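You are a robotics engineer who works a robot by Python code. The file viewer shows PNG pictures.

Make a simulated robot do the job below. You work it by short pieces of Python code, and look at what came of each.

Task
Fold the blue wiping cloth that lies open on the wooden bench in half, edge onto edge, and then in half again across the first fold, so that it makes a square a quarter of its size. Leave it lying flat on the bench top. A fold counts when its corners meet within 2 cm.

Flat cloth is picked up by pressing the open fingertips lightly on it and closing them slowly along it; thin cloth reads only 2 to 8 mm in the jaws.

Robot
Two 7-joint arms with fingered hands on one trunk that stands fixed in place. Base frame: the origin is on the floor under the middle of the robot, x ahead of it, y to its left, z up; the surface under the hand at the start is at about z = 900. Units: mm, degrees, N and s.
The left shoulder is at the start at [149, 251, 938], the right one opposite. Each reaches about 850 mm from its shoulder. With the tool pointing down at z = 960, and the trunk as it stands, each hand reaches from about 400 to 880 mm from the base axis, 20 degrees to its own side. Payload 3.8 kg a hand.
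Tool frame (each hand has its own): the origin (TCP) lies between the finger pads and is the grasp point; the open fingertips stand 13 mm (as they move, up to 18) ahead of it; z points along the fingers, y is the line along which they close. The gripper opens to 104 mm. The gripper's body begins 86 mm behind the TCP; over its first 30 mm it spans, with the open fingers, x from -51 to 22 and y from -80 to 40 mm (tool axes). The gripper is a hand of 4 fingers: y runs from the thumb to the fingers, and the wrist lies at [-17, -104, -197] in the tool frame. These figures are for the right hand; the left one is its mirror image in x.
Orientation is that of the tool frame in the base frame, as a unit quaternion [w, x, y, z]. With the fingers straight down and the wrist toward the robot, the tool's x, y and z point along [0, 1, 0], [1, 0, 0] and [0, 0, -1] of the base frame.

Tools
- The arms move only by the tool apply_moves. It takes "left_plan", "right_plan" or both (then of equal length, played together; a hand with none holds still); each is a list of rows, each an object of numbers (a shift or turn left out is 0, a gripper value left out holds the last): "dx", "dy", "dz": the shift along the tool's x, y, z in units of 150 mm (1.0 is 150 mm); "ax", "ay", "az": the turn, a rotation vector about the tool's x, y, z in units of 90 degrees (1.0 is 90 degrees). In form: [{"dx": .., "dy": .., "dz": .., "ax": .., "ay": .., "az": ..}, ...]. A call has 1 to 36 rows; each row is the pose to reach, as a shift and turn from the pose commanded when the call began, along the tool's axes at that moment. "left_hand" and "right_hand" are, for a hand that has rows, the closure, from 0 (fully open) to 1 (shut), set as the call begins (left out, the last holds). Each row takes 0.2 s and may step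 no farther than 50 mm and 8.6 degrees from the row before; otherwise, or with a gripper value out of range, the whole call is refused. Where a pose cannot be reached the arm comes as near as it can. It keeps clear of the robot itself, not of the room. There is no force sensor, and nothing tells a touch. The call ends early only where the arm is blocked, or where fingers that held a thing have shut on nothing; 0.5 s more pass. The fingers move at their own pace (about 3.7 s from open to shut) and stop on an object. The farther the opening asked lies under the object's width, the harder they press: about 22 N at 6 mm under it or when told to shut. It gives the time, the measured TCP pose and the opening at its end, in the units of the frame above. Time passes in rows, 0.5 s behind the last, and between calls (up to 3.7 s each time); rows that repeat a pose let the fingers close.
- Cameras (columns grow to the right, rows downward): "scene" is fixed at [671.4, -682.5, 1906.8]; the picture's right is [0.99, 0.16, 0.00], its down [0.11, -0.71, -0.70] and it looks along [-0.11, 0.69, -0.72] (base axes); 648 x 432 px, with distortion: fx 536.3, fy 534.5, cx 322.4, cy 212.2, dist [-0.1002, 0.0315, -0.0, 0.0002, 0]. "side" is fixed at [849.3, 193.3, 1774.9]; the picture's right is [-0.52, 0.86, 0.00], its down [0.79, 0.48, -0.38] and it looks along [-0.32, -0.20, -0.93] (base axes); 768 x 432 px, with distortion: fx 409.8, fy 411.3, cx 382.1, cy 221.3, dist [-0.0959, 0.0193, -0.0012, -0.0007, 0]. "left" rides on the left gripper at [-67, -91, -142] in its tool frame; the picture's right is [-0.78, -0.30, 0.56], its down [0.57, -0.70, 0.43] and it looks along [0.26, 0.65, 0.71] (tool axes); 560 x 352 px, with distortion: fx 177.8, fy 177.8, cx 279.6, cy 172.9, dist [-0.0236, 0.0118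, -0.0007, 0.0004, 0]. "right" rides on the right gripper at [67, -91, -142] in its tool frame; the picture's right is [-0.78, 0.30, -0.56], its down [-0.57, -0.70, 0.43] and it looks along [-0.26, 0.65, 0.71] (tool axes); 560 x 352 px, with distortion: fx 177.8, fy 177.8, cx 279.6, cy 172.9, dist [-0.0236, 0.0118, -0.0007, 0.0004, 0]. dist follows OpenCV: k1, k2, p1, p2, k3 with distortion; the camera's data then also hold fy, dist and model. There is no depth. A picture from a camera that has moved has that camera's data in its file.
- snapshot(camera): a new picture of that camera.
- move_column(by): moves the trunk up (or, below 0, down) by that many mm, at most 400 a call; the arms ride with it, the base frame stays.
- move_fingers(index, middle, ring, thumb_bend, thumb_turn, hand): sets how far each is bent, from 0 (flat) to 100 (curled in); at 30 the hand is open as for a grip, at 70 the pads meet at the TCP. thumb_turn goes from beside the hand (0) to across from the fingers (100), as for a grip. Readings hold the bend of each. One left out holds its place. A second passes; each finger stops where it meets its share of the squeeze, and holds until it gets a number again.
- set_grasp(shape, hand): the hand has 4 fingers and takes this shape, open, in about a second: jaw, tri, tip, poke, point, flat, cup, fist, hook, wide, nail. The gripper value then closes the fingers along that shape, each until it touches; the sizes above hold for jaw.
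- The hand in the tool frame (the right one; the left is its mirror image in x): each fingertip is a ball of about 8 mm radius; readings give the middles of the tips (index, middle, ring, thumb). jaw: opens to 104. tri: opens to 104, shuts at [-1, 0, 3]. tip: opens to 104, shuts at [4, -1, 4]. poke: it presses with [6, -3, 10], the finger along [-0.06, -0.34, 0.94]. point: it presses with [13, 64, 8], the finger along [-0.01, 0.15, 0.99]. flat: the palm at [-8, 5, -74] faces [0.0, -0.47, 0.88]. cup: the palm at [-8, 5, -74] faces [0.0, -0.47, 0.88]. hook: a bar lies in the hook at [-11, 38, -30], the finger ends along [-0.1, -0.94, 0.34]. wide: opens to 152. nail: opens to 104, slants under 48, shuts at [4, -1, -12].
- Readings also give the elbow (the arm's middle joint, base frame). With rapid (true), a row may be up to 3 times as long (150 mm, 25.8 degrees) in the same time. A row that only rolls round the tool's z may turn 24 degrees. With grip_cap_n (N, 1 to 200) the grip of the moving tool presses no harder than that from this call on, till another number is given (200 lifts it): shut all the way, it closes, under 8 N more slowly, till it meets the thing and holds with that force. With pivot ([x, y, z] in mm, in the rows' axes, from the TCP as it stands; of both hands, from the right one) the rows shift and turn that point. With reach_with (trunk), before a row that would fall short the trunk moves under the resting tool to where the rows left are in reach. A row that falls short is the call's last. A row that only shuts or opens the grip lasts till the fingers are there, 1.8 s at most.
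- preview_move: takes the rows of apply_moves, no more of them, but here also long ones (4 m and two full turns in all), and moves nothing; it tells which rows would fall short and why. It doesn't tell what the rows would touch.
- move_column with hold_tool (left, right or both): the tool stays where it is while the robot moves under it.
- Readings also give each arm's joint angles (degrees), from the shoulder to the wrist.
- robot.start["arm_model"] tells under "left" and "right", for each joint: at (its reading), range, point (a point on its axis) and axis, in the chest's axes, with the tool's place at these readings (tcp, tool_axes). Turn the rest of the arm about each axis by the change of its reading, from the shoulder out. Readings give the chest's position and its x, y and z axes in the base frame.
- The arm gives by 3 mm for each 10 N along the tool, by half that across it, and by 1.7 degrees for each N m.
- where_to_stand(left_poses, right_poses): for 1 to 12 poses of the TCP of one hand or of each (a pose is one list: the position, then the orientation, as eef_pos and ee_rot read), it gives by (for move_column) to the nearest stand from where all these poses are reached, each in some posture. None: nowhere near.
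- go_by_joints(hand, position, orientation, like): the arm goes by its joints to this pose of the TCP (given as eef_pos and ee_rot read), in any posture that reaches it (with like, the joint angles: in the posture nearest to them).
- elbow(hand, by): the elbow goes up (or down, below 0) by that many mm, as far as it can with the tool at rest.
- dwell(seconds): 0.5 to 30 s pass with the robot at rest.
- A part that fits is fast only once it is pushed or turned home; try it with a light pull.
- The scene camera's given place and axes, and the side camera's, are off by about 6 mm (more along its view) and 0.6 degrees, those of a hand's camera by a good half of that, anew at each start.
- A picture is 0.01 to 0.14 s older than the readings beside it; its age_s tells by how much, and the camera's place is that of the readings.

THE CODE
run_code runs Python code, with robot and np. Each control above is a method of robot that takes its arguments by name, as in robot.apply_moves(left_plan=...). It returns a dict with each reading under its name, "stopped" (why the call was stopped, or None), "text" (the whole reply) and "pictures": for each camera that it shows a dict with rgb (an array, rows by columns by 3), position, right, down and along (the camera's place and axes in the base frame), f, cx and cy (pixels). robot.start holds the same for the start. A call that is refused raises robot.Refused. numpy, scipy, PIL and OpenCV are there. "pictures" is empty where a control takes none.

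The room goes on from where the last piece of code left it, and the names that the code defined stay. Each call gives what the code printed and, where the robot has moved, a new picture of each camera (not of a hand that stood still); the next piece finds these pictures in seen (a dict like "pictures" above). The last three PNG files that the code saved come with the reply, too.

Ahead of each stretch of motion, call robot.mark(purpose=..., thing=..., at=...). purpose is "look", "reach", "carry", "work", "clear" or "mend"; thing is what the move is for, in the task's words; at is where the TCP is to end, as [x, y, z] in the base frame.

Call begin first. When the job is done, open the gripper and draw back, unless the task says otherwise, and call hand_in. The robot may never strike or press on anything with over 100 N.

Request:
begin()

```text
The code runs in /workdir/runs/start0.
clock: 0.0
left_eef_pos: [541.5, 275.2, 1169.5]
left_ee_rot: [0.0, 0.707, 0.707, -0.001]
left_grip_width: 103.7
left_shape: jaw
left_bend: [30.0, 30.0, 30.0, 30.0, 98.0]
left_fingertips: [[-12.4, 58.9, 3.3], [11.4, 60.2, 4.2], [34.6, 59.6, 0.9], [0.0, -59.8, 1.0]]
left_joint angles: [155.1, 40.6, -70.0, 78.8, 91.0, -115.6, 39.4]
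left_elbow: [328.5, 440.3, 1131.0]
right_eef_pos: [577.5, -153.1, 1115.4]
right_ee_rot: [0.0, 0.707, 0.707, -0.001]
right_grip_width: 103.5
right_shape: jaw
right_bend: [30.0, 30.0, 30.0, 30.0, 98.0]
right_fingertips: [[11.8, 58.9, 3.0], [-11.3, 59.6, 3.7], [-34.5, 59.1, 0.7], [-0.4, -60.8, 1.0]]
right_joint angles: [141.6, 26.8, -60.9, 84.7, 81.5, -115.6, 54.5]
right_elbow: [395.9, -370.7, 1106.2]
trunk travel left (down, up): [-95.0, 661.0]
chest position: [135.8, -0.0, 943.0]
chest axes: [[0.936, -0.0001, -0.352], [0.0, 1.0, -0.0004], [0.352, 0.0004, 0.936]]
at 0 s; pictures: scene, right, left, side
```

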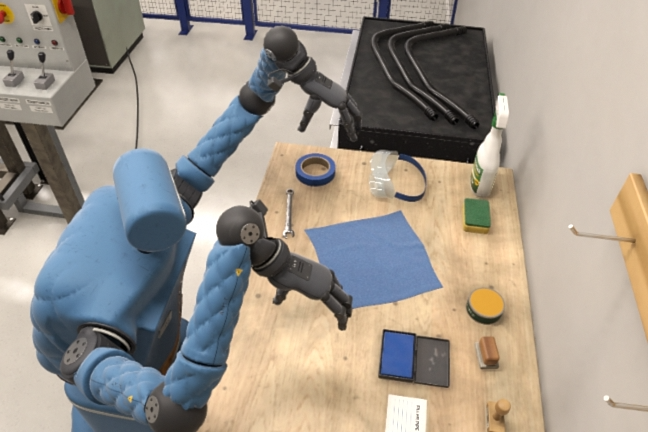

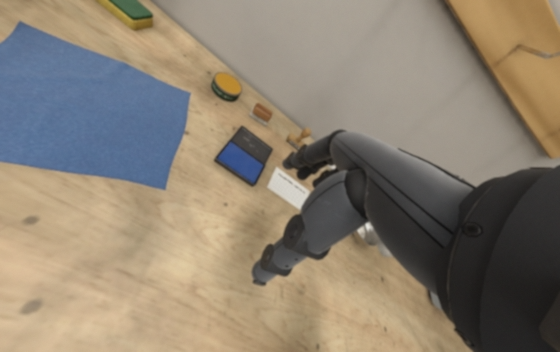

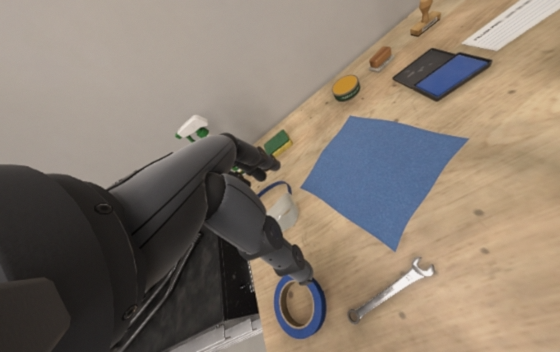

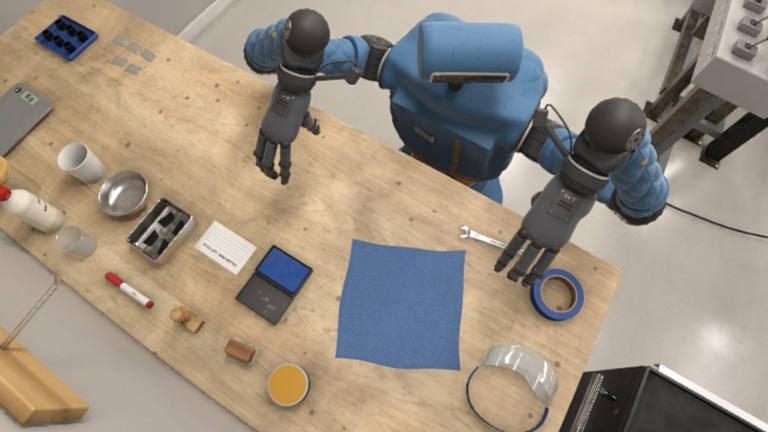

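```python
import cv2
from PIL import Image
S=robot.start
print(S.keys())
print(S['arm_model'])
for k,p in S['pictures'].items():
    print(k,{a:(b if a!='rgb' else b.shape) for a,b in p.items()})
    Image.fromarray(p['rgb']).save(f'start_{k}.png')
def crop(p,box,sc,name):
    im=Image.fromarray(p['rgb']).crop(box); im=im.resize((im.width*sc,im.height*sc),Image.BICUBIC); im.save(name)
crop(S['pictures']['side'],(300,200,520,400),5,'a.png')
crop(S['pictures']['scene'],(270,170,490,340),5,'b.png')
```

```text
dict_keys(['stopped', 'text', 'clock', 'left_eef_pos', 'left_ee_rot', 'left_grip_width', 'left_shape', 'left_bend', 'left_fingertips', 'left_joint angles', 'left_elbow', 'right_eef_pos', 'right_ee_rot', 'right_grip_width', 'right_shape', 'right_bend', 'right_fingertips', 'right_joint angles', 'right_elbow', 'trunk travel left (down, up)', 'chest position', 'chest axes', 'pictures', 'arm_model'])
{'left': {'at': [155.1, 40.63, -69.96, 78.76, 91.0, -115.56, 39.37], 'range': [[-66.0, 170.0], [-23.0, 147.0], [-147.0, 147.0], [2.0, 144.0], [-164.0, 164.0], [-115.0, 115.0], [-172.0, 172.0]], 'point': [[14.9, 181.3, -0.2], [14.9, 250.3, -0.1], [45.4, 313.2, 66.6], [115.0, 439.1, 243.1], [125.1, 407.5, 337.1], [126.3, 291.6, 503.0], [172.8, 291.6, 473.8]], 'axis': [[0.0001, -1.0, -0.0004], [-0.9092, -0.0003, 0.4164], [-0.3159, -0.651, -0.6903], [0.9471, -0.2598, -0.1884], [-0.0059, 0.5727, -0.8197], [-0.3374, -0.7728, -0.5375], [-0.8467, -0.0004, 0.5321]], 'slides': [False, False, False, False, False, False, False], 'tcp': [293.8, 274.9, 356.5], 'tool_axes': [[-0.0002, 1.0, 0.0005], [0.9345, 0.0, 0.3559], [0.3559, 0.0006, -0.9345]]}, 'right': {'at': [141.6, 26.83, -60.95, 84.7, 81.52, -115.58, 54.53], 'range': [[-66.0, 170.0], [-23.0, 147.0], [-147.0, 147.0], [2.0, 144.0], [-164.0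, 164.0], [-115.0, 115.0], [-172.0, 172.0]], 'point': [[14.9, -182.0, -0.3], [14.9, -251.0, -0.3], [68.2, -294.7, 67.6], [188.4, -373.5, 244.1], [196.7, -319.0, 327.1], [179.0, -170.3, 463.3], [225.6, -170.3, 434.0]], 'axis': [[0.0001, -1.0, -0.0004], [0.7869, 0.0003, -0.6171], [0.5507, -0.4516, 0.702], [-0.8231, -0.4336, 0.3668], [-0.0873, 0.7347, 0.6727], [0.4336, -0.58, 0.6896], [0.8466, 0.0001, -0.5322]], 'slides': [False, False, False, False, False, False, False], 'tcp': [346.5, -153.5, 316.8], 'tool_axes': [[-0.0003, 1.0, -0.0002], [0.9345, 0.0004, 0.3559], [0.3559, -0.0001, -0.9345]]}}
scene {'position': array([ 671.4, -682.5, 1906.8]), 'right': array([0.9872, 0.1597, 0.    ]), 'down': array([ 0.1147, -0.7091, -0.6957]), 'along': array([-0.1111,  0.6868, -0.7184]), 'f': 536.3, 'cx': 322.4, 'cy': 212.2, 'fy': 534.5, 'dist': array([-0.1002,  0.0315, -0.    ,  0.0002,  0.    ]), 'model': 'radial', 'age_s': 0.121, 'rgb': (432, 648, 3)}
right {'position': array([ 486.4,  -84.7, 1258. ]), 'right': array([ 0.2949, -0.7753,  0.5585]), 'down': array([-0.7025, -0.5721, -0.4233]), 'along': array([ 0.6477, -0.2675, -0.7134]), 'f': 177.8, 'cx': 279.6, 'cy': 172.9, 'fy': 177.8, 'dist': array([-0.0236,  0.0118, -0.0007,  0.0004,  0.    ]), 'model': 'radial', 'age_s': 0.034, 'rgb': (352, 560, 3)}
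left {'position': array([ 450.6,  209.1, 1312.2]), 'right': array([-0.2973, -0.7759, -0.5564]), 'down': array([-0.7026,  0.5724, -0.4227]), 'along': array([ 0.6464,  0.2652, -0.7154]), 'f': 177.8, 'cx': 279.6, 'cy': 172.9, 'fy': 177.8, 'dist': array([-0.0236,  0.0118, -0.0007,  0.0004,  0.    ]), 'model': 'radial', 'age_s': 0.036, 'rgb': (352, 560, 3)}
side {'position': array([ 849.3,  193.3, 1774.9]), 'right': array([-0.5185,  0.8551,  0.    ]), 'down': array([ 0.792 ,  0.4802, -0.3769]), 'along': array([-0.3223, -0.1954, -0.9262]), 'f': 409.8, 'cx': 382.1, 'cy': 221.3, 'fy': 411.3, 'dist': array([-0.0959,  0.0193, -0.0012, -0.0007,  0.    ]), 'model': 'radial', 'age_s': 0.116, 'rgb': (432, 768, 3)}
at 0 s; pictures: start_side.png, a.png, b.png
```

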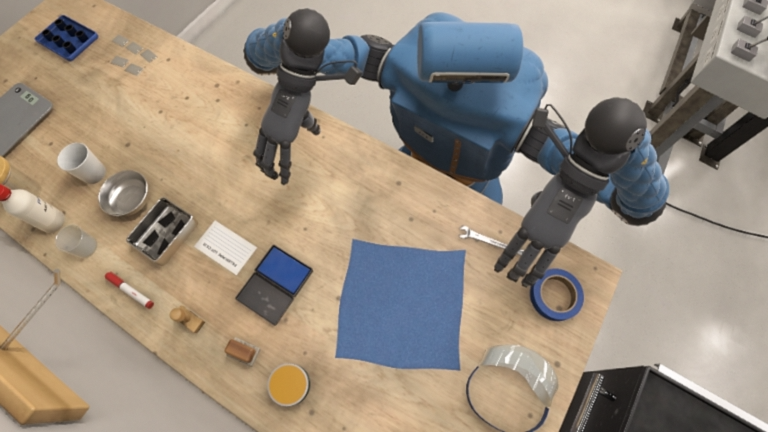

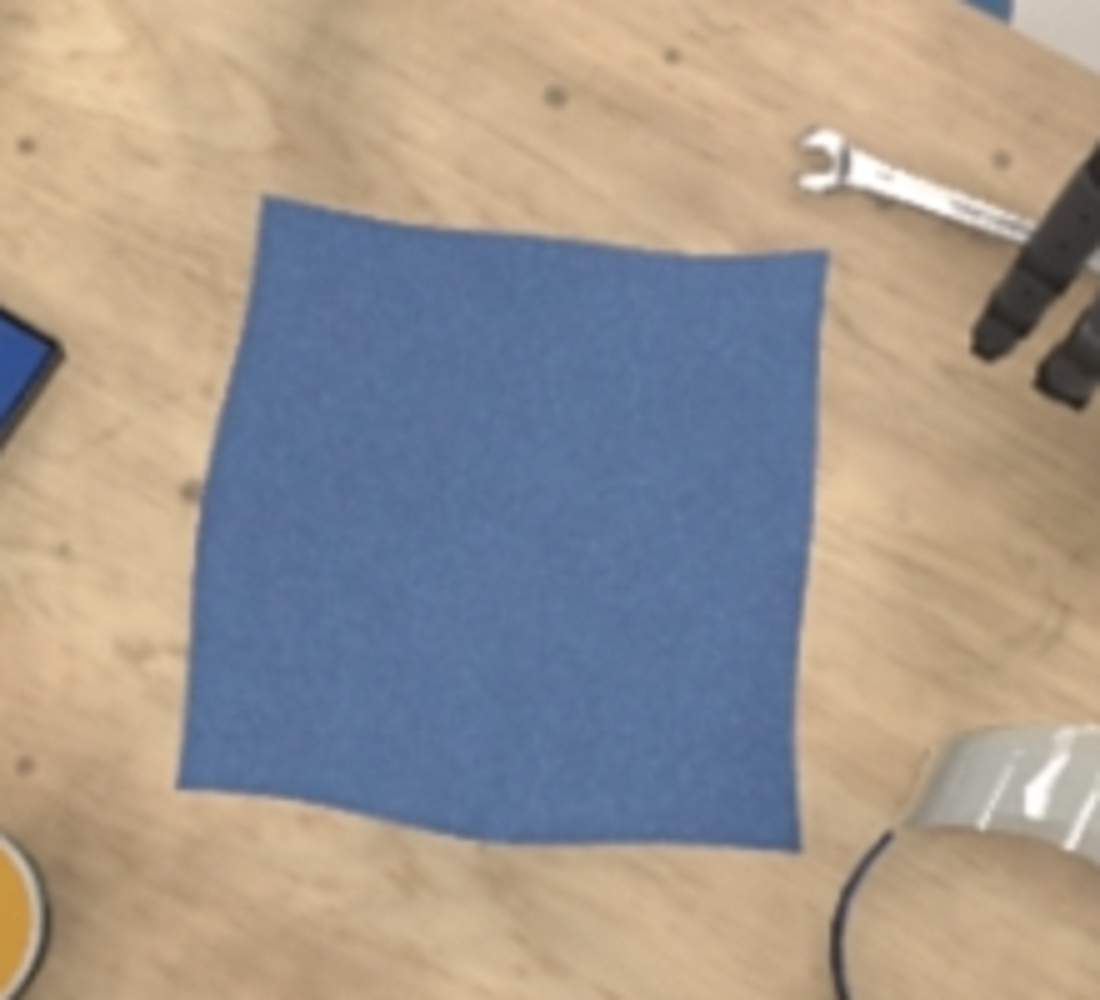

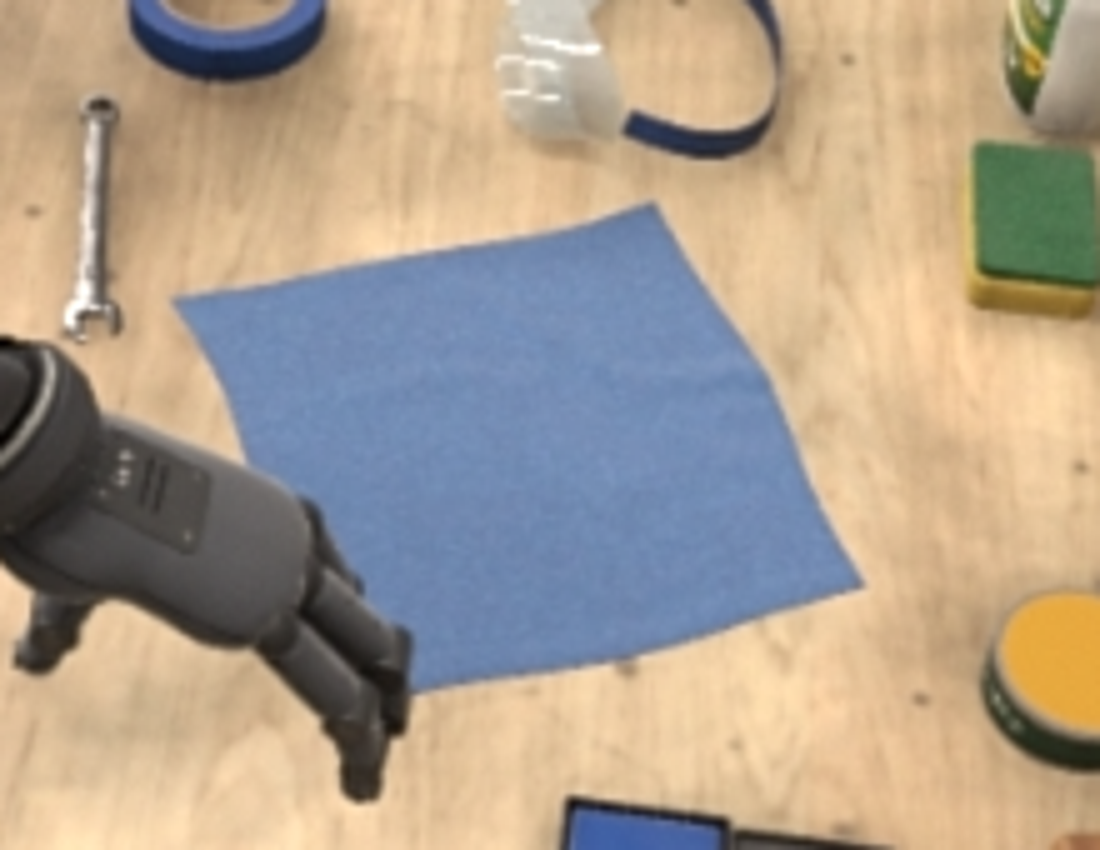

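```python
def Kof(p): return np.array([[p['f'],0,p['cx']],[0,p.get('fy',p['f']),p['cy']],[0,0,1.]])
def Rof(p): return np.array([p['right'],p['down'],p['along']])
def ray(p,uv):
    q=cv2.undistortPointsIter(np.array([[uv]],float),Kof(p),np.array(p['dist'],float),None,None,(3,50,1e-9))[0,0]
    d=Rof(p).T@np.array([q[0],q[1],1]); return np.array(p['position'],float),d/np.linalg.norm(d)
def onz(p,uv,z=900):
    o,d=ray(p,uv); return o+d*(z-o[2])/d[2]
def proj(p,P):
    P=np.atleast_2d(np.array(P,float)); X=(P-p['position'])@Rof(p).T
    return cv2.projectPoints(X,np.zeros(3),np.zeros(3),Kof(p),np.array(p['dist'],float))[0][:,0]
def tri(obs):
    A=np.zeros((3,3));b=np.zeros(3)
    rs=[ray(p,uv) for p,uv in obs]
    for o,d in rs:
        M=np.eye(3)-np.outer(d,d);A+=M;b+=M@o
    X=np.linalg.solve(A,b)
    return X,[np.linalg.norm(np.cross(X-o,d)) for o,d in rs]
crop(S['pictures']['left'],(280,90,490,280),5,'a.png')
crop(S['pictures']['right'],(0,0,220,210),5,'b.png')
np.set_printoptions(precision=1,suppress=True)
P=S['pictures']
def cp(x,y,box,sc): return (box[0]+(x+.5)/sc-.5,box[1]+(y+.5)/sc-.5)
sd={'A':cp(263,194,(300,200),5),'B':cp(830,251,(300,200),5),'C':cp(801,853,(300,200),5),'D':cp(177,789,(300,200),5)}
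sc={'B':cp(172,300,(270,170),5),'C':cp(655,202,(270,170),5),'D':cp(865,586,(270,170),5)}
for k in sd:
    print(k,onz(P['side'],sd[k]), onz(P['scene'],sc[k]) if k in sc else None, tri([(P['side'],sd[k]),(P['scene'],sc[k])]) if k in sc else None)
```

```text
A [615.7 -27.6 900. ] None None
B [506.4 205.4 900. ] [479.5 211.8 900. ] (array([491.4, 208.2, 896.3]), [np.float64(12.899610739694323), np.float64(12.89961073969447)])
C [742.1 313.8 900. ] [717.4 320.8 900. ] (array([729.6, 316.4, 900.2]), [np.float64(12.684499391489359), np.float64(12.684499391489567)])
D [852.2  82.  900. ] [829.   86.2 900. ] (array([840.6,  84.1, 900.5]), [np.float64(11.767807852964928), np.float64(11.76780785296518)])
at 0 s; pictures: a.png, b.png
```

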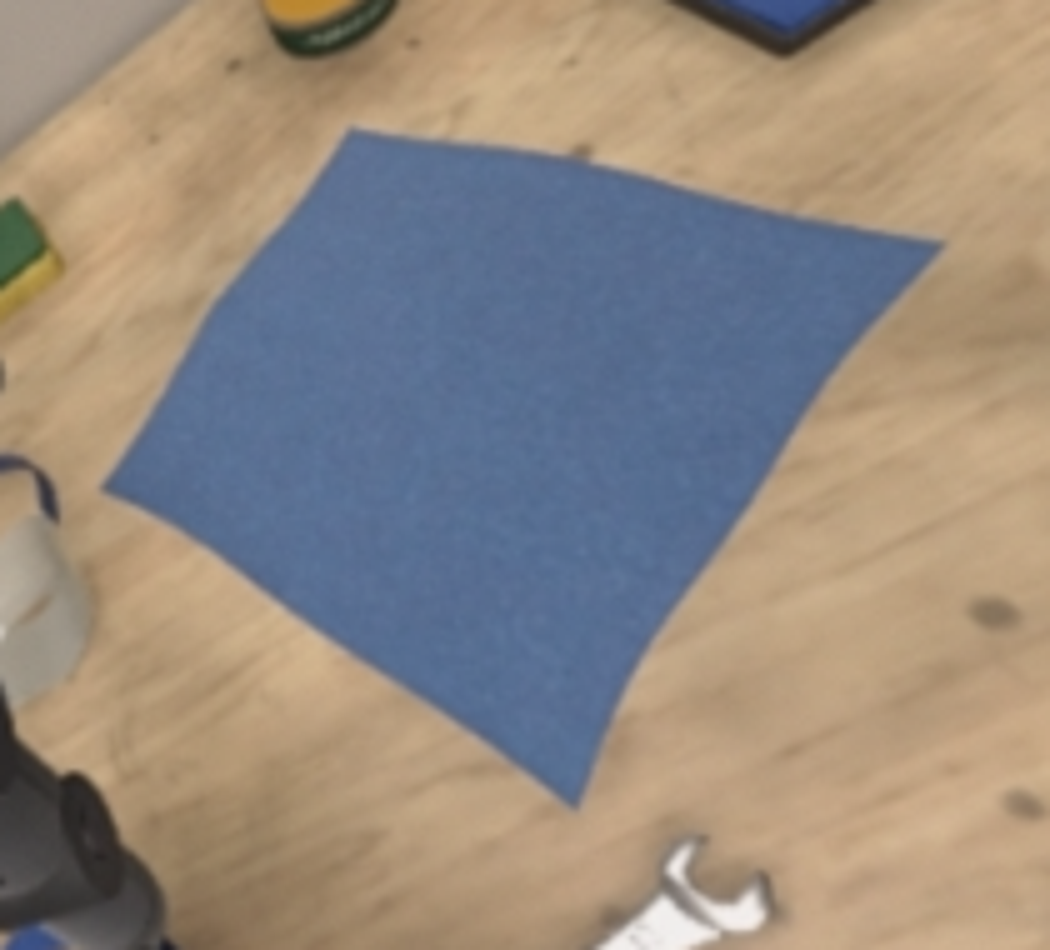

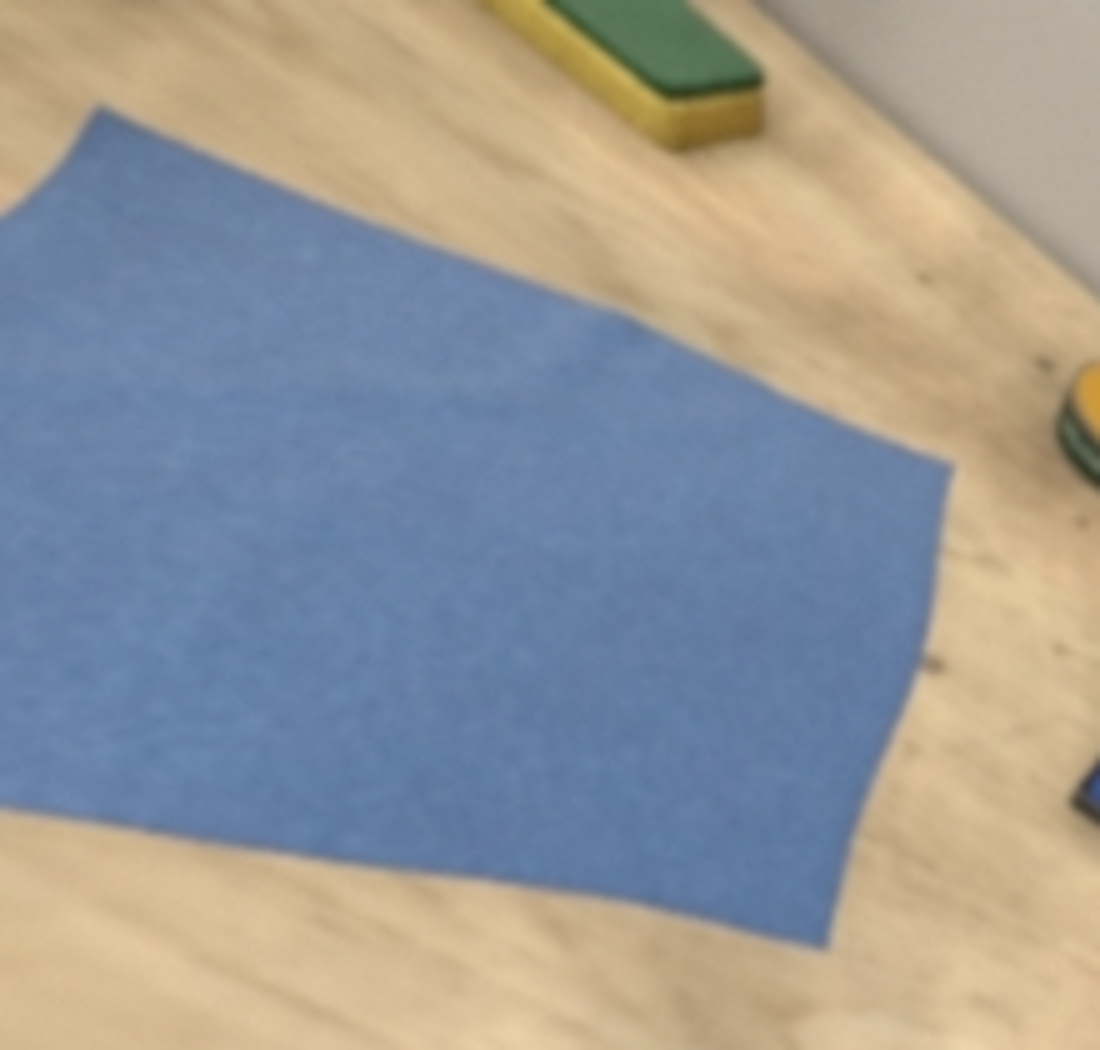

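```python
lf={'A':cp(947,242,(280,90),5),'B':cp(579,811,(280,90),5),'C':cp(100,488,(280,90),5),'D':cp(350,127,(280,90),5)}
rt={'A':cp(828,950,(0,0),5),'C':cp(101,103,(0,0),5),'D':cp(954,466,(0,0),5)}
for k in 'ABCD':
    print(k,onz(P['left'],lf[k]), onz(P['right'],rt[k]) if k in rt else None, tri([(P['left'],lf[k]),(P['right'],rt[k])]) if k in rt else None)
def ortho(p,x0=380,x1=980,y0=-200,y1=450,z=900,s=1.5):
    # picture: up=+x, left=+y
    xs=x1-np.arange(int((x1-x0)*s))/s; ys=y1-np.arange(int((y1-y0)*s))/s
    X,Y=np.meshgrid(xs,ys,indexing='ij')
    Pw=np.stack([X.ravel(),Y.ravel(),np.full(X.size,z)],1)
    Xc=(Pw-p['position'])@Rof(p).T
    u=Xc[:,0]/Xc[:,2];v=Xc[:,1]/Xc[:,2];r2=u*u+v*v
    k1,k2,p1,p2,k3=p['dist']
    g=1+k1*r2+k2*r2*r2
    uu=(u*g+2*p1*u*v+p2*(r2+2*u*u))*p['f']+p['cx']; vv=(v*g+p1*(r2+2*v*v)+2*p2*u*v)*p['fy']+p['cy']
    uu[Xc[:,2]<1]=-10
    return cv2.remap(p['rgb'],uu.reshape(X.shape).astype('f'),vv.reshape(X.shape).astype('f'),cv2.INTER_CUBIC)
ims=[ortho(P[k],300,1100,-400,500,s=1) for k in ['side','scene','left','right']]
Image.fromarray(np.vstack([np.hstack(ims[:2]),np.hstack(ims[2:])])).save('a.png')
```

```text
A [606.5 -19.5 900. ] [611.3 -26.5 900. ] (array([612.4, -25.2, 890.4]), [np.float64(2.144503828558195), np.float64(2.1445038285582934)])
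B [494.5 212.9 900. ] None None
C [733.  322.8 900. ] [738.5 323.4 900. ] (array([736.6, 323.4, 898.7]), [np.float64(2.240149963183566), np.float64(2.240149963183621)])
D [842.8  90.8 900. ] [850.4  86.5 900. ] (array([852.1,  88.5, 894.3]), [np.float64(2.834151413988412), np.float64(2.834151413988362)])
at 0 s; pictures: a.png
```

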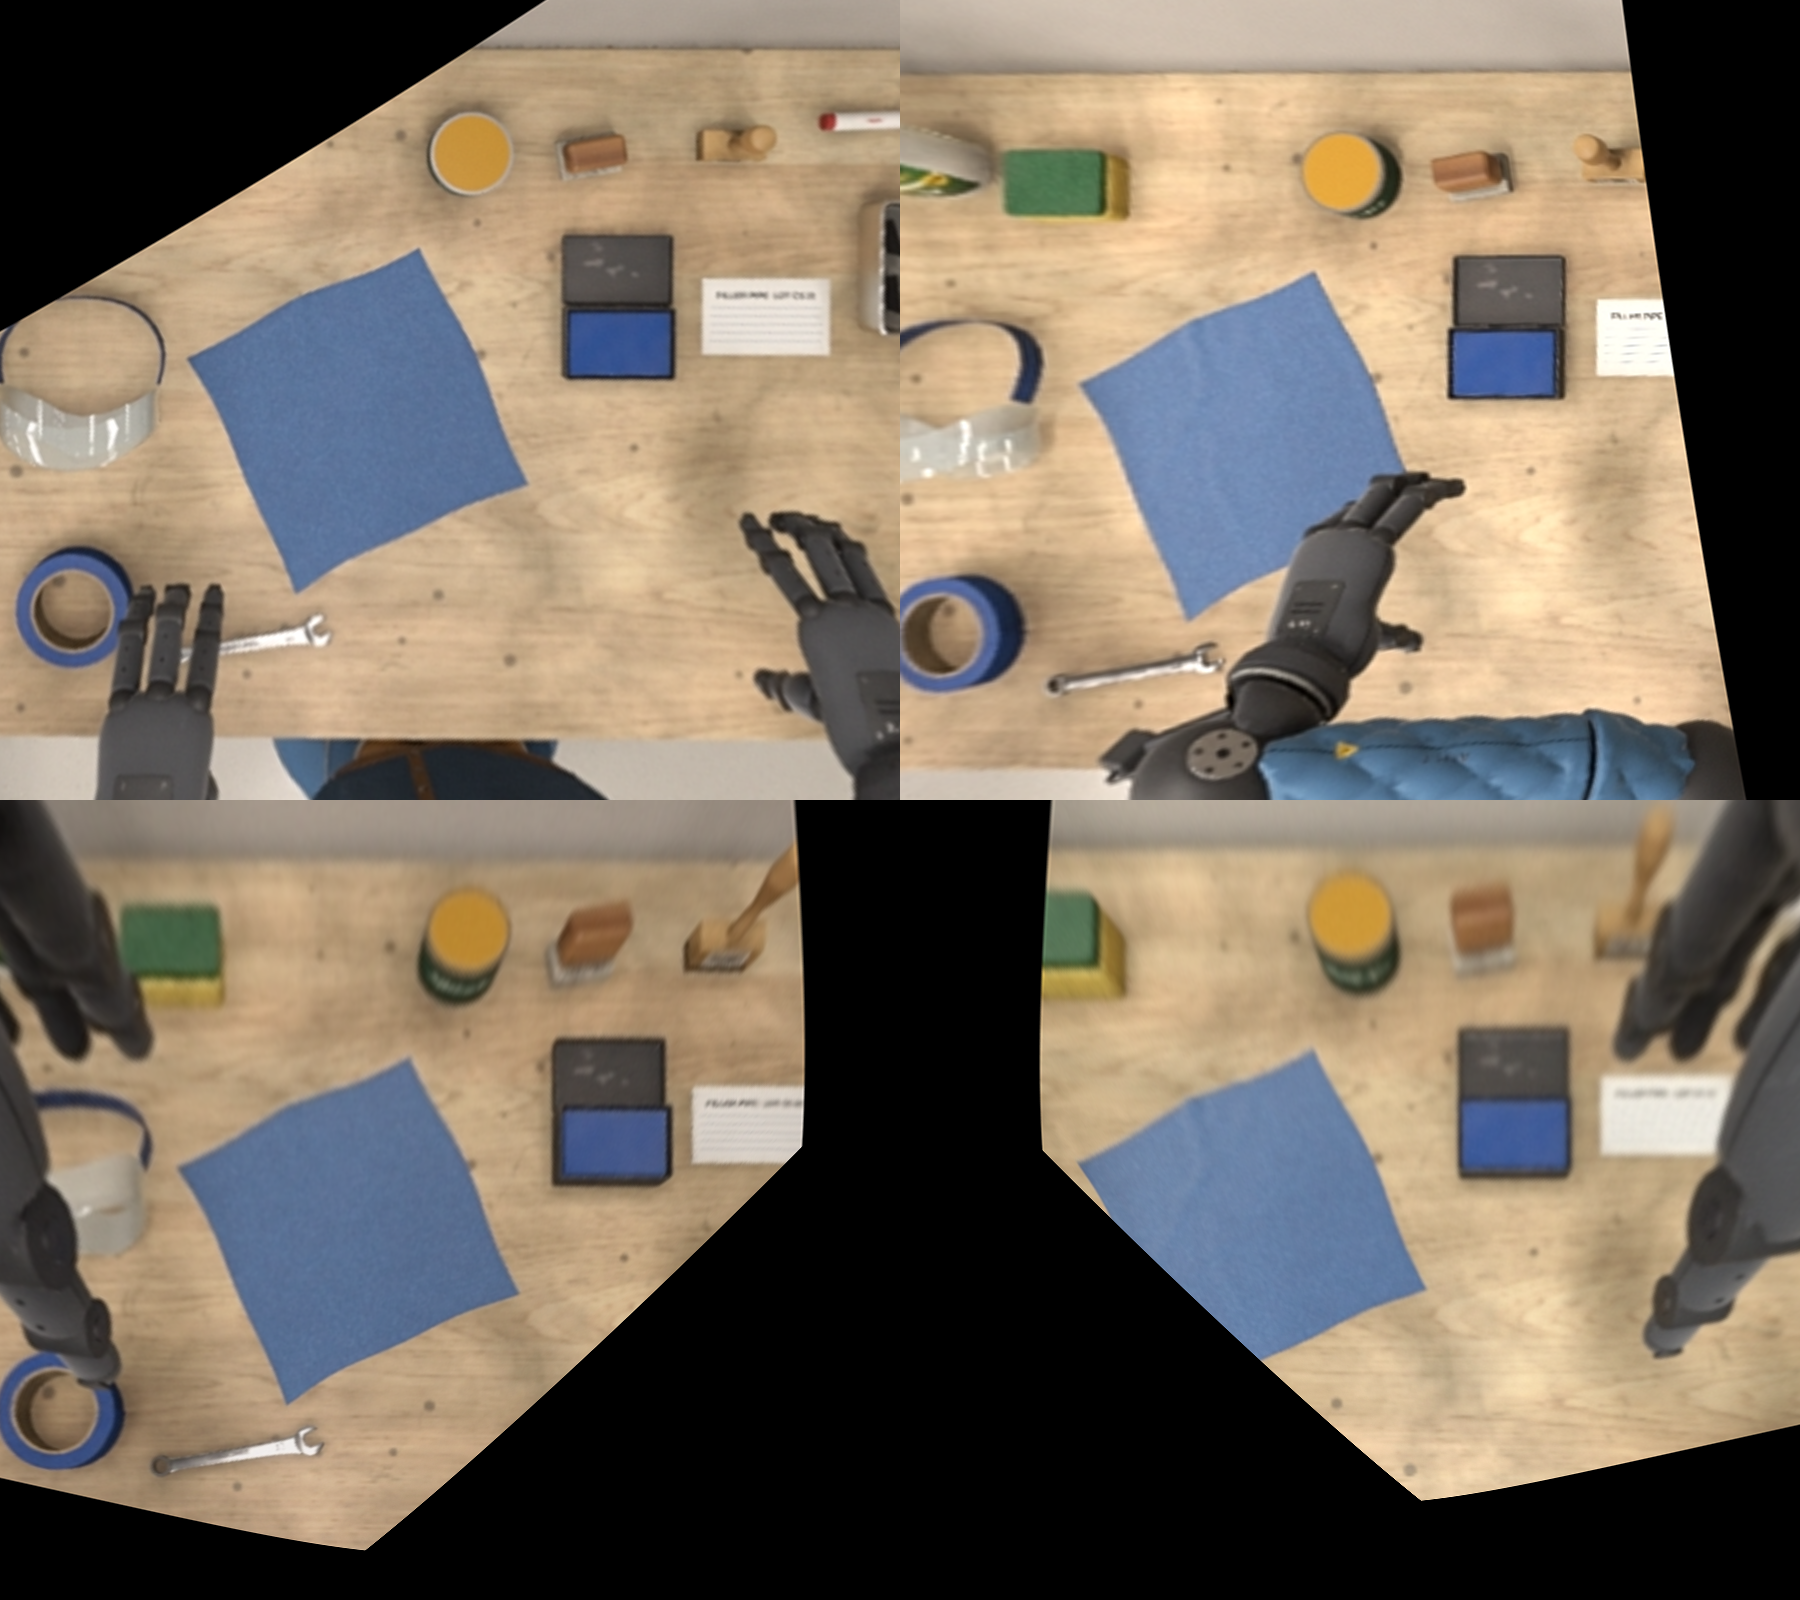

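```python
from scipy.spatial.transform import Rotation as Ro, Slerp
from scipy.optimize import least_squares
CAL={k:np.zeros(6) for k in ['side','scene','left','right']}; ZB=900.
def cal(p,k,d=None):
    d=CAL[k] if d is None else d
    R=Rof(p); U,_,Vt=np.linalg.svd(R); R=U@Vt
    R2=Ro.from_rotvec(np.radians(d[3:])).as_matrix()@R
    q=dict(p); q['position']=np.array(p['position'])+R.T@d[:3]; q['right'],q['down'],q['along']=R2
    return q
def blob(p,xy,z=900,r=9):
    s=3;h=24
    im=ortho(p,xy[0]-h,xy[0]+h,xy[1]-h,xy[1]+h,z,s).astype(float).sum(2)
    g=cv2.GaussianBlur(im,(0,0),2.5*s)-cv2.GaussianBlur(im,(0,0),6*s)
    yy,xx=np.mgrid[:g.shape[0],:g.shape[1]]
    g2=np.where(np.hypot(yy-h*s,xx-h*s)<r*s,g,0)
    i,j=np.unravel_index(g2.argmin(),g.shape)
    X=np.array([xy[0]+h-i/s,xy[1]+h-j/s,z]); return X,proj(p,X)[0],g2.min()
o2w=lambda c,r:(1100-r%800,500-c%900)
kn={'k1':{'side':(438,595),'left':(429,1405),'right':(1336,1403)},
'k2':{'side':(510,660),'scene':(1405,687),'right':(1410,1470)},
'k3':{'side':(402,641),'left':(393,1451)},
'k4':{'side':(634,448),'scene':(1530,470),'left':(624,1257),'right':(1533,1252)},
'k5':{'side':(400,135),'left':(390,946),'right':(1293,932)},
'k6':{'side':(477,224),'scene':(1373,245),'right':(1373,1021)},
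'k7':{'side':(247,675),'scene':(1138,704),'left':(237,1486)}}
OBS=[]
for n,d in kn.items():
    for k,cr in d.items():
        X,uv,sv=blob(P[k],o2w(*cr),r=5); OBS.append((n,k,P[k],uv)); print(n,k,X,round(sv))
for k,d in [('side',sd),('scene',sc),('left',lf),('right',rt)]:
    for n,uv in d.items(): OBS.append((n,k,P[k],np.array(uv)))
for n,d in {'c1':{'side':(702,279),'scene':(1597,300),'left':(693,1086),'right':(1601,1076)},'c2':{'side':(702,355),'scene':(1597,376),'left':(693,1163),'right':(1601,1154)}}.items():
    for k,cr in d.items(): OBS.append((n,k,P[k],proj(P[k],[*o2w(*cr),900])[0]))
def BA(zs=3,anch=[]):
    global ZB,PT
    names=sorted({o[0] for o in OBS}); ks=list(CAL)
    x0=np.concatenate([np.concatenate([CAL[k] for k in ks]),[ZB]]+[onz(*[(o[2],o[3]) for o in OBS if o[0]==n][0])[:2] for n in names])
    def f(x):
        r=[]
        for n,k,p,uv in OBS:
            i=names.index(n); j=ks.index(k)
            r+=list((proj(cal(p,k,x[6*j:6*j+6]),[x[25+2*i],x[26+2*i],x[24]+(1.5 if n in 'ABCD' else 0)])[0]-uv)/0.4)
        for X,k,p,uv,sg in anch:
            j=ks.index(k); r+=list((proj(cal(p,k,x[6*j:6*j+6]),X)[0]-uv)/sg)
        for j,k in enumerate(ks):
            m=1 if j<2 else .55
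            r+=list(x[6*j:6*j+6]/(m*np.array([4,4,7,.45,.45,.45])))
        r.append((x[24]-900)/zs)
        return np.array(r)
    s=least_squares(f,x0,loss='soft_l1',f_scale=2); x=s.x
    for j,k in enumerate(ks): CAL[k]=x[6*j:6*j+6]; print(k,np.round(CAL[k],2).tolist())
    ZB=x[24]; PT={n:x[25+2*i:27+2*i] for i,n in enumerate(names)}
    sig=np.sqrt(np.diag(np.linalg.inv(s.jac.T@s.jac)))
    print('z',ZB,sig[24:27],'rms',np.sqrt(np.mean(s.fun[:2*len(OBS)]**2))*.4); print(PT)
BA(10)
ims=[]
for k,h,box in [('side','right',(235,100,335,200)),('side','left',(475,205,575,305)),('scene','right',(265,245,365,345)),('scene','left',(285,60,385,160)),('left','left',(190,130,360,300)),('right','right',(210,125,380,295))]:
    q=S[h+'_ee_rot']; R=Ro.from_quat([*q[1:],q[0]]).as_matrix(); T=np.array(S[h+'_fingertips'])@R.T+S[h+'_eef_pos']
    s=500/(box[2]-box[0]); im=np.array(Image.fromarray(P[k]['rgb']).crop(box).resize((500,500),Image.BICUBIC))
    for uv,t in zip(proj(cal(P[k],k),T),T):
        rr=8*P[k]['f']/((t-P[k]['position'])@P[k]['along'])*s
        cv2.circle(im,tuple(int(round(a)) for a in (uv-box[:2]+.5)*s),int(rr),(255,0,0),1)
    ims.append(im)
Image.fromarray(np.vstack([np.hstack(ims[:3]),np.hstack(ims[3:])])).save('a.png')
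```

```text
k1 side [505.7  62.  900. ] -62
k1 left [494.7  71.  900. ] -63
k1 right [497.   63.7 900. ] -69
k2 side [440.   -9.7 900. ] -67
k2 scene [412.7  -5.  900. ] -71
k2 right [430.7 -10.  900. ] -62
k3 side [459.3  98.3 900. ] -59
k3 left [447.7 107.3 900. ] -61
k4 side [ 652.3 -133.7  900. ] -65
k4 scene [ 629.3 -130.3  900. ] -77
k4 left [ 642.3 -123.7  900. ] -66
k4 right [ 648.  -133.3  900. ] -62
k5 side [965. 100. 900.] -59
k5 left [953.7 110.3 900. ] -48
k5 right [963.3 105.7 900. ] -42
k6 side [877.3  23.  900. ] -44
k6 scene [854.7  26.7 900. ] -59
k6 right [875.7  27.3 900. ] -28
k7 side [426.  253.7 900. ] -52
k7 scene [396. 262. 900.] -62
k7 left [413.7 263.  900. ] -53
side [0.6, -0.95, -6.74, -0.25, -0.5, 0.44]
scene [1.19, 0.8, -2.38, 0.04, -0.6, 0.42]
left [0.64, -3.19, -3.13, 0.14, 0.09, 0.01]
right [-5.18, 0.43, -0.04, 0.17, 0.06, -0.16]
z 899.2717167747741 [3.6 2.3 2.1] rms 0.19921409296489892
{'A': array([607.5, -22.9]), 'B': array([494.8, 211. ]), 'C': array([733.8, 322.2]), 'D': array([845.1,  88.4]), 'c1': array([ 815.8, -196.5]), 'c2': array([ 739.2, -197. ]), 'k1': array([494.9,  67.3]), 'k2': array([428.6,  -5.8]), 'k3': array([447.6, 103.8]), 'k4': array([ 644.5, -128.9]), 'k5': array([958.6, 107.5]), 'k6': array([870.9,  29.5]), 'k7': array([412.7, 260.9])}
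at 0 s; pictures: a.png
```

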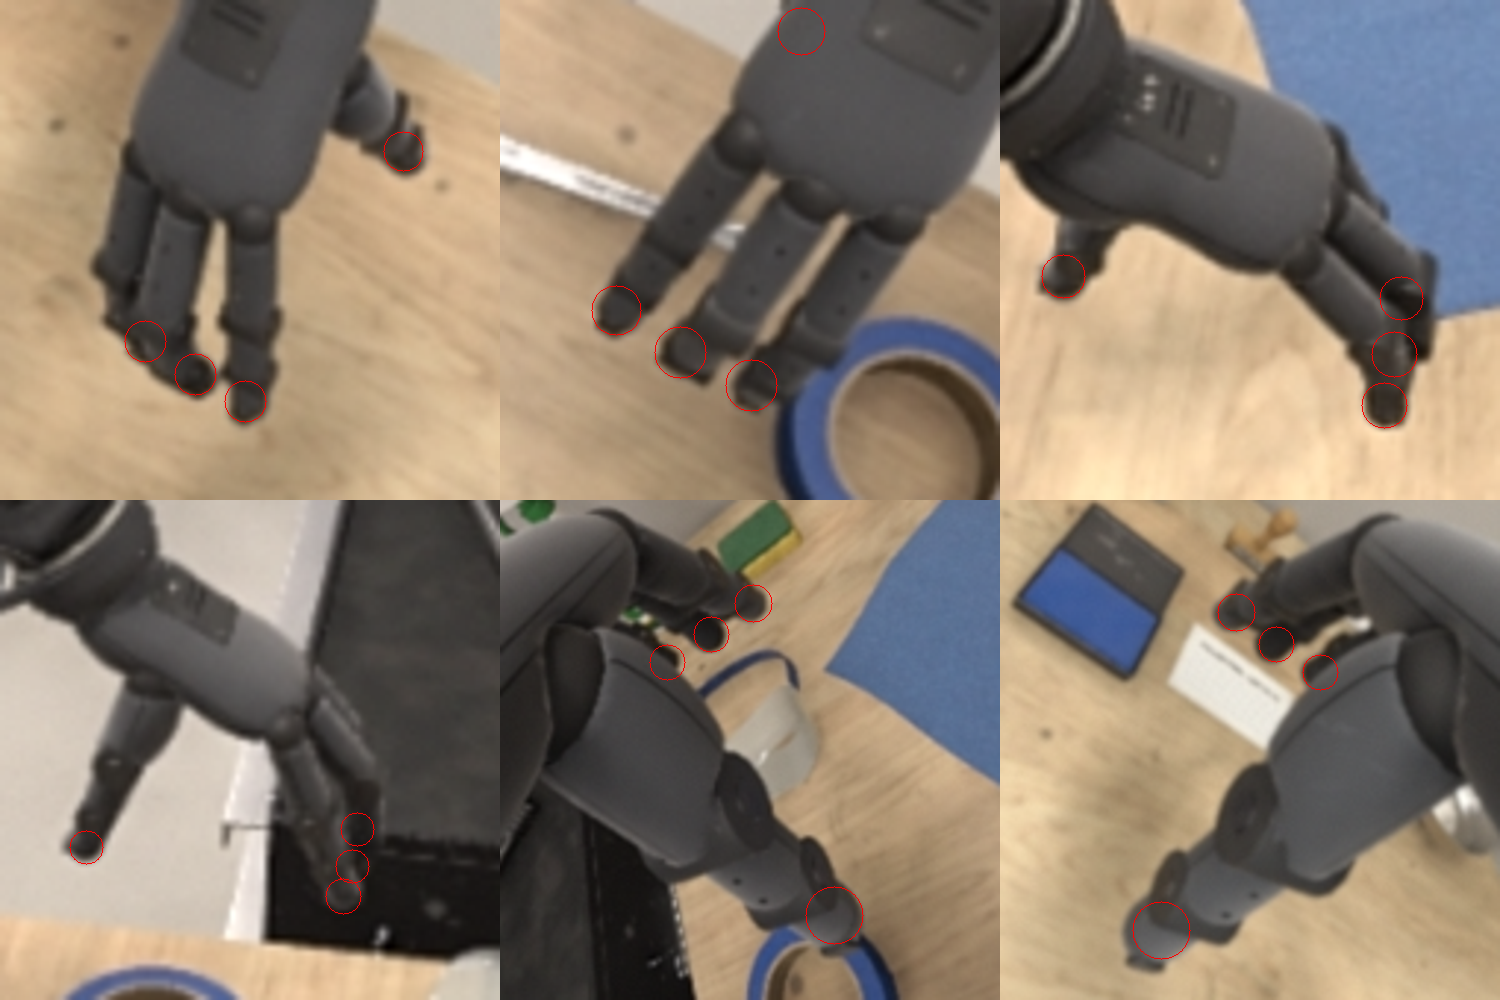

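```python
def q2R(q): return Ro.from_quat([*q[1:],q[0]])
def R2q(R):
    q=R.as_quat(); return [q[3],*q[:3]]
R0=Ro.from_matrix(np.array([[0,1,0],[1,0,0],[0,0,-1.]]).T)
def ori(yaw,tilt=0,roll=0):
    # tilt>0: fingers point toward tool +y (forward)
    return Ro.from_euler('z',yaw,degrees=True)*R0*Ro.from_euler('x',-tilt,degrees=True)*Ro.from_euler('y',roll,degrees=True)
print(ori(0,30).as_matrix()[:,2])
CMD={h:(np.array(S[h+'_eef_pos'],float),q2R(S[h+'_ee_rot'])) for h in ['left','right']}
def rows(h,poses):
    p0,Rr=CMD[h]; out=[]
    for p,R in poses:
        d=Rr.inv().apply(np.array(p)-p0)/150; a=np.degrees((Rr.inv()*R).as_rotvec())/90
        out.append(dict(zip(['dx','dy','dz','ax','ay','az'],map(float,[*d,*a]))))
    return out
A,B,C,D=[np.array([*PT[k],0]) for k in 'ABCD']
u=(C-B+D-A);u/=np.linalg.norm(u); v=np.array([-u[1],u[0],0]); Z=np.array([0,0,1.]); yaw=np.degrees(np.arctan2(u[1],u[0])); print(yaw)
gL=C-27*v-15*u; gR=D+27*v-15*u; eL=B-27*v+15*u; eR=A+27*v+15*u
wl=[(gL+960*Z,ori(yaw)),(gL+915*Z,ori(yaw)),((gL+eL)/2+1020*Z,ori(yaw,15)),(eL+925*Z,ori(yaw,28))]
wr=[(gR+960*Z,ori(yaw)),(gR+915*Z,ori(yaw)),((gR+eR)/2+1020*Z,ori(yaw,15)),(eR+925*Z,ori(yaw,28))]
pl=lambda w:[[*map(float,p),*map(float,R2q(R))] for p,R in w]
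print(robot.where_to_stand(left_poses=pl(wl),right_poses=pl(wr))['text'])
print(robot.preview_move(left_plan=rows('left',wl),right_plan=rows('right',wr))['text'])
def grid(im,x0,x1,y0,y1,s,st=50):
    im=im.copy()
    for x in range(int(np.ceil(x0/st))*st,int(x1),st):
        for y in range(int(np.ceil(y0/st))*st,int(y1),st):
            cv2.drawMarker(im,(int((y1-y)*s),int((x1-x)*s)),(255,0,0),cv2.MARKER_CROSS,7,1)
        cv2.putText(im,str(x),(2,int((x1-x)*s)),0,.45,(200,0,0),1)
    for y in range(int(np.ceil(y0/st))*st,int(y1),st): cv2.putText(im,str(y),(int((y1-y)*s)-12,12),0,.45,(200,0,0),1)
    return im
bx=(600,850,230,430)
Image.fromarray(np.hstack([grid(ortho(cal(P[k],k),*bx,z=ZB,s=3),*bx,3) for k in ['side','scene','left']])).save('a.png')
```

```text
[ 0.5  0.  -0.9]
25.026216423009977
by: None
right hand would fall short: row 1, 2, 3 (row 1: the arm is stretched; short by 97.0 mm and 6.0 degrees; another posture of the arm reaches the last pose; with reach_with the robot looks for a place from which the rows are in reach)
left fingertips at the last pose, as now bent (base frame): [[573.0, 205.0, 952.0], [565.0, 227.0, 952.0], [553.0, 248.0, 955.0], [472.0, 171.0, 898.0]]
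right fingertips at the last pose, as now bent (base frame): [[652.0, 42.0, 951.0], [663.0, 21.0, 950.0], [670.0, -2.0, 953.0], [561.0, -14.0, 897.0]]
at 0 s; pictures: scene, side, a.png
```

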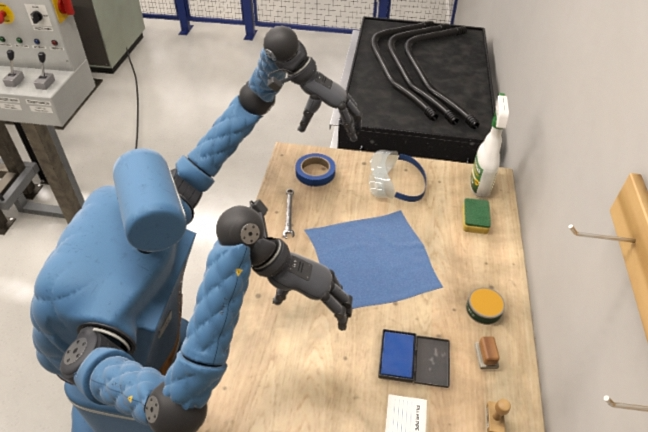

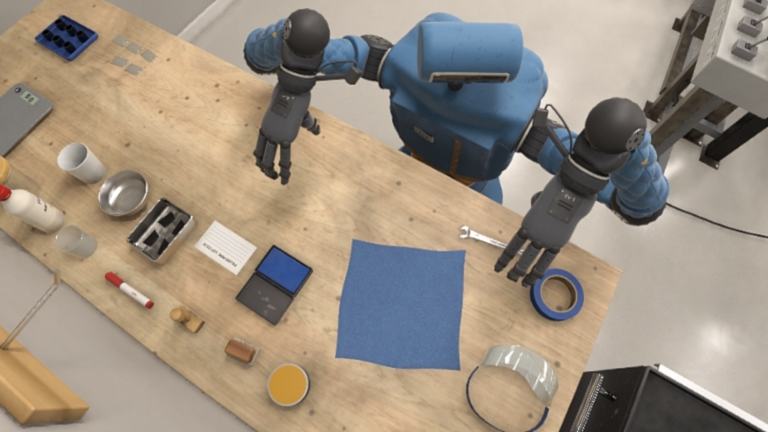

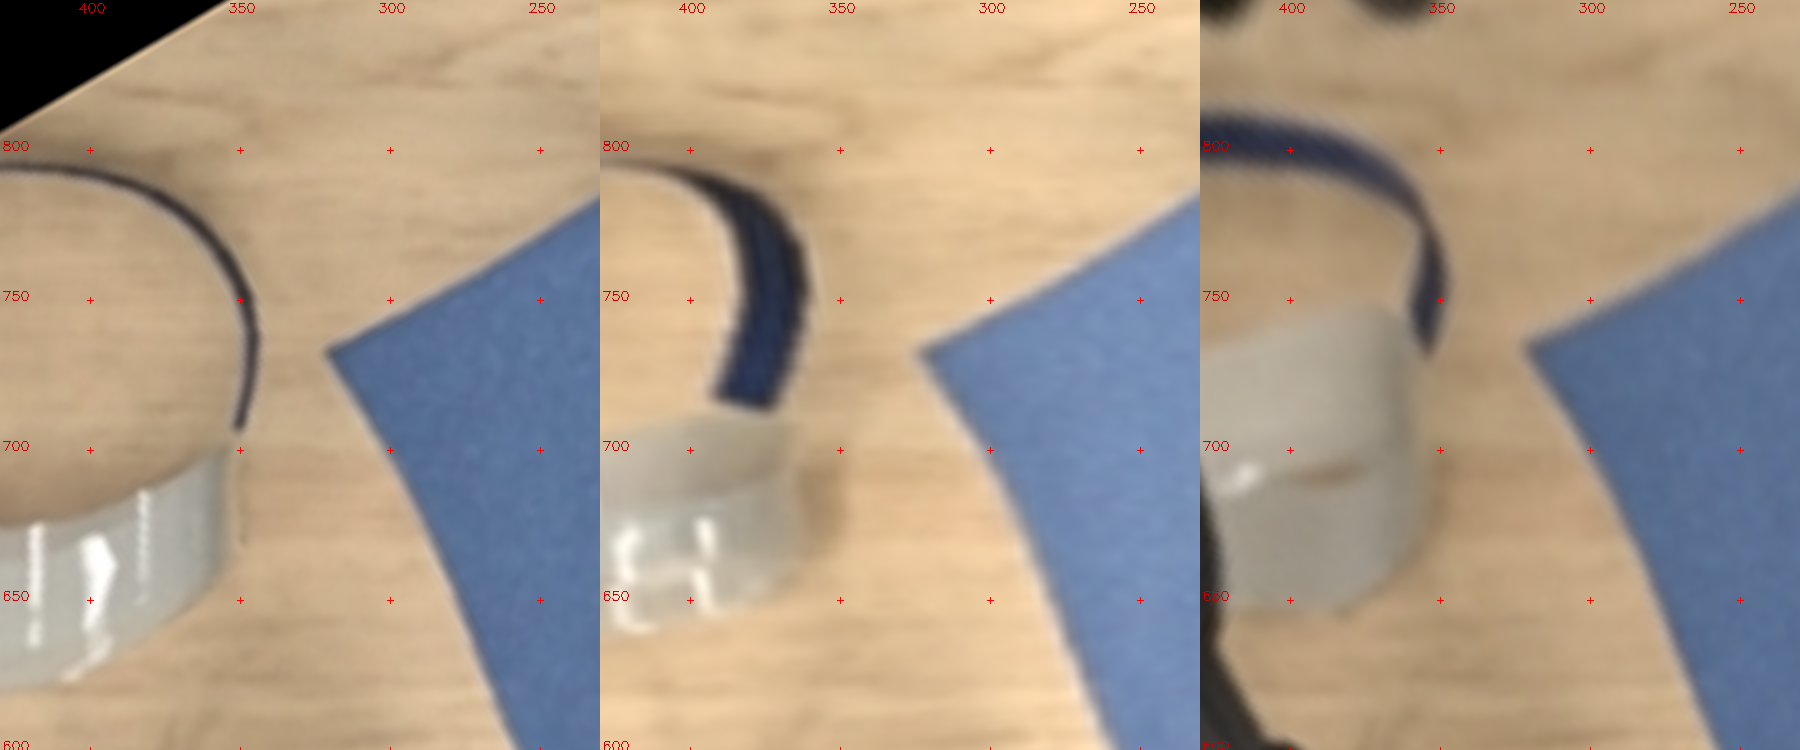

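```python
AM=S['arm_model']
for h in AM:
    pt=np.array(AM[h]['point']); print(h,np.linalg.norm(pt[3]-pt[1]),np.linalg.norm(pt[5]-pt[3]),np.array(AM[h]['tool_axes'])@(pt[5]-AM[h]['tcp']))
for i in range(4):
    print(i,'R',robot.where_to_stand(right_poses=pl(wr[i:i+1]))['text'],'L',robot.where_to_stand(left_poses=pl(wl[i:i+1]))['text'])
for t in [5,10,15,20,25,30]:
    print(t,robot.where_to_stand(right_poses=pl([(gR+915*Z,ori(yaw,t))]))['text'])
```

```text
left 323.7463358866012 299.05175137423953 [  16.8 -104.4 -196.5]
right 323.7898392476206 299.04387637937015 [ -16.8 -104.4 -196.5]
0 R by: None L by: 0.0
1 R by: None L by: 0.0
2 R by: 0.0 L by: 0.0
3 R by: 0.0 L by: 0.0
5 by: None
10 by: None
15 by: None
20 by: None
25 by: None
30 by: 0.0
at 0 s; pictures: scene, side
```

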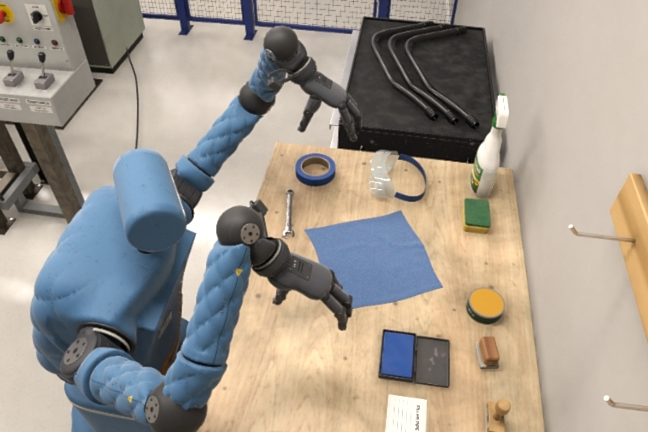

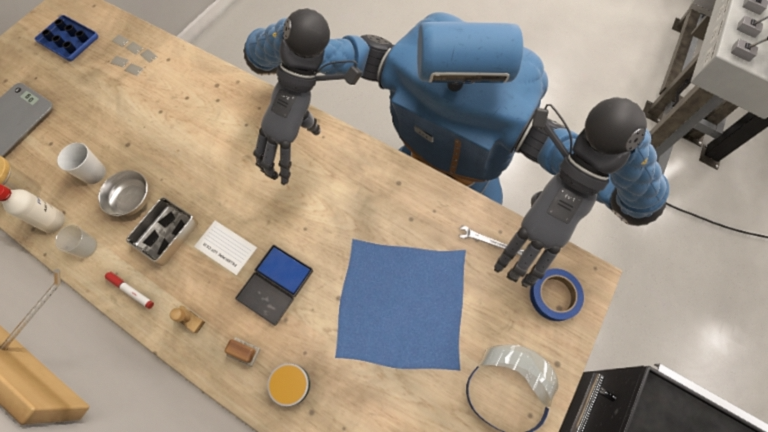

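```python
gL=B-27*v+40*u; gR=A+27*v+40*u
def path(g):
    return [(g+950*Z,ori(yaw)),(g+917*Z,ori(yaw)),(g-20*u+1050*Z,ori(yaw,10)),(g-50*u+1165*Z,ori(yaw,20)),(g+90*u+1030*Z,ori(yaw,15)),(g+925*Z,ori(yaw,10))]
wl=path(gL);wr=path(gR)
print(robot.preview_move(left_plan=rows('left',wl),right_plan=rows('right',wr))['text'])
for sh in [0,40]:
  g2=A+65*u+(25-sh)*v; e2=B+65*u-(10+sh)*v
  w2=[(gL+950*Z,ori(yaw)),((gL+g2)/2+1000*Z,ori(yaw-45)),(g2+950*Z,ori(yaw-90)),(g2+915*Z,ori(yaw-90)),((g2+e2)/2+1030*Z,ori(yaw-90,15)),(e2+925*Z,ori(yaw-90,32))]
  wr2=[(np.array([560,-280,1050.]),ori(0))]*len(w2)
  print(robot.preview_move(left_plan=rows('left',w2),right_plan=rows('right',wr2))['text'])
```

```text
left hand would fall short: row 4 (row 4: joint 1, 6 at its end (1 is at the shoulder); short by 6.0 mm and 0.0 degrees; another posture of the arm reaches the last pose; with reach_with the robot looks for a place from which the rows are in reach)
left fingertips at the last pose, as now bent (base frame): [[600.0, 218.0, 934.0], [592.0, 239.0, 934.0], [581.0, 261.0, 938.0], [489.0, 179.0, 915.0]]
right fingertips at the last pose, as now bent (base frame): [[679.0, 54.0, 933.0], [690.0, 34.0, 932.0], [698.0, 12.0, 936.0], [578.0, -6.0, 914.0]]
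every row is in reach
left fingertips at the last pose, as now bent (base frame): [[569.0, 178.0, 956.0], [590.0, 187.0, 955.0], [611.0, 199.0, 959.0], [536.0, 276.0, 894.0]]
right fingertips at the last pose, as now bent (base frame): [[618.0, -268.0, 1047.0], [619.0, -291.0, 1046.0], [618.0, -315.0, 1050.0], [499.0, -280.0, 1049.0]]
every row is in reach
left fingertips at the last pose, as now bent (base frame): [[585.0, 142.0, 956.0], [607.0, 150.0, 955.0], [628.0, 162.0, 959.0], [553.0, 239.0, 894.0]]
right fingertips at the last pose, as now bent (base frame): [[618.0, -268.0, 1047.0], [619.0, -291.0, 1046.0], [618.0, -315.0, 1050.0], [499.0, -280.0, 1049.0]]
at 0 s; pictures: scene, side
```

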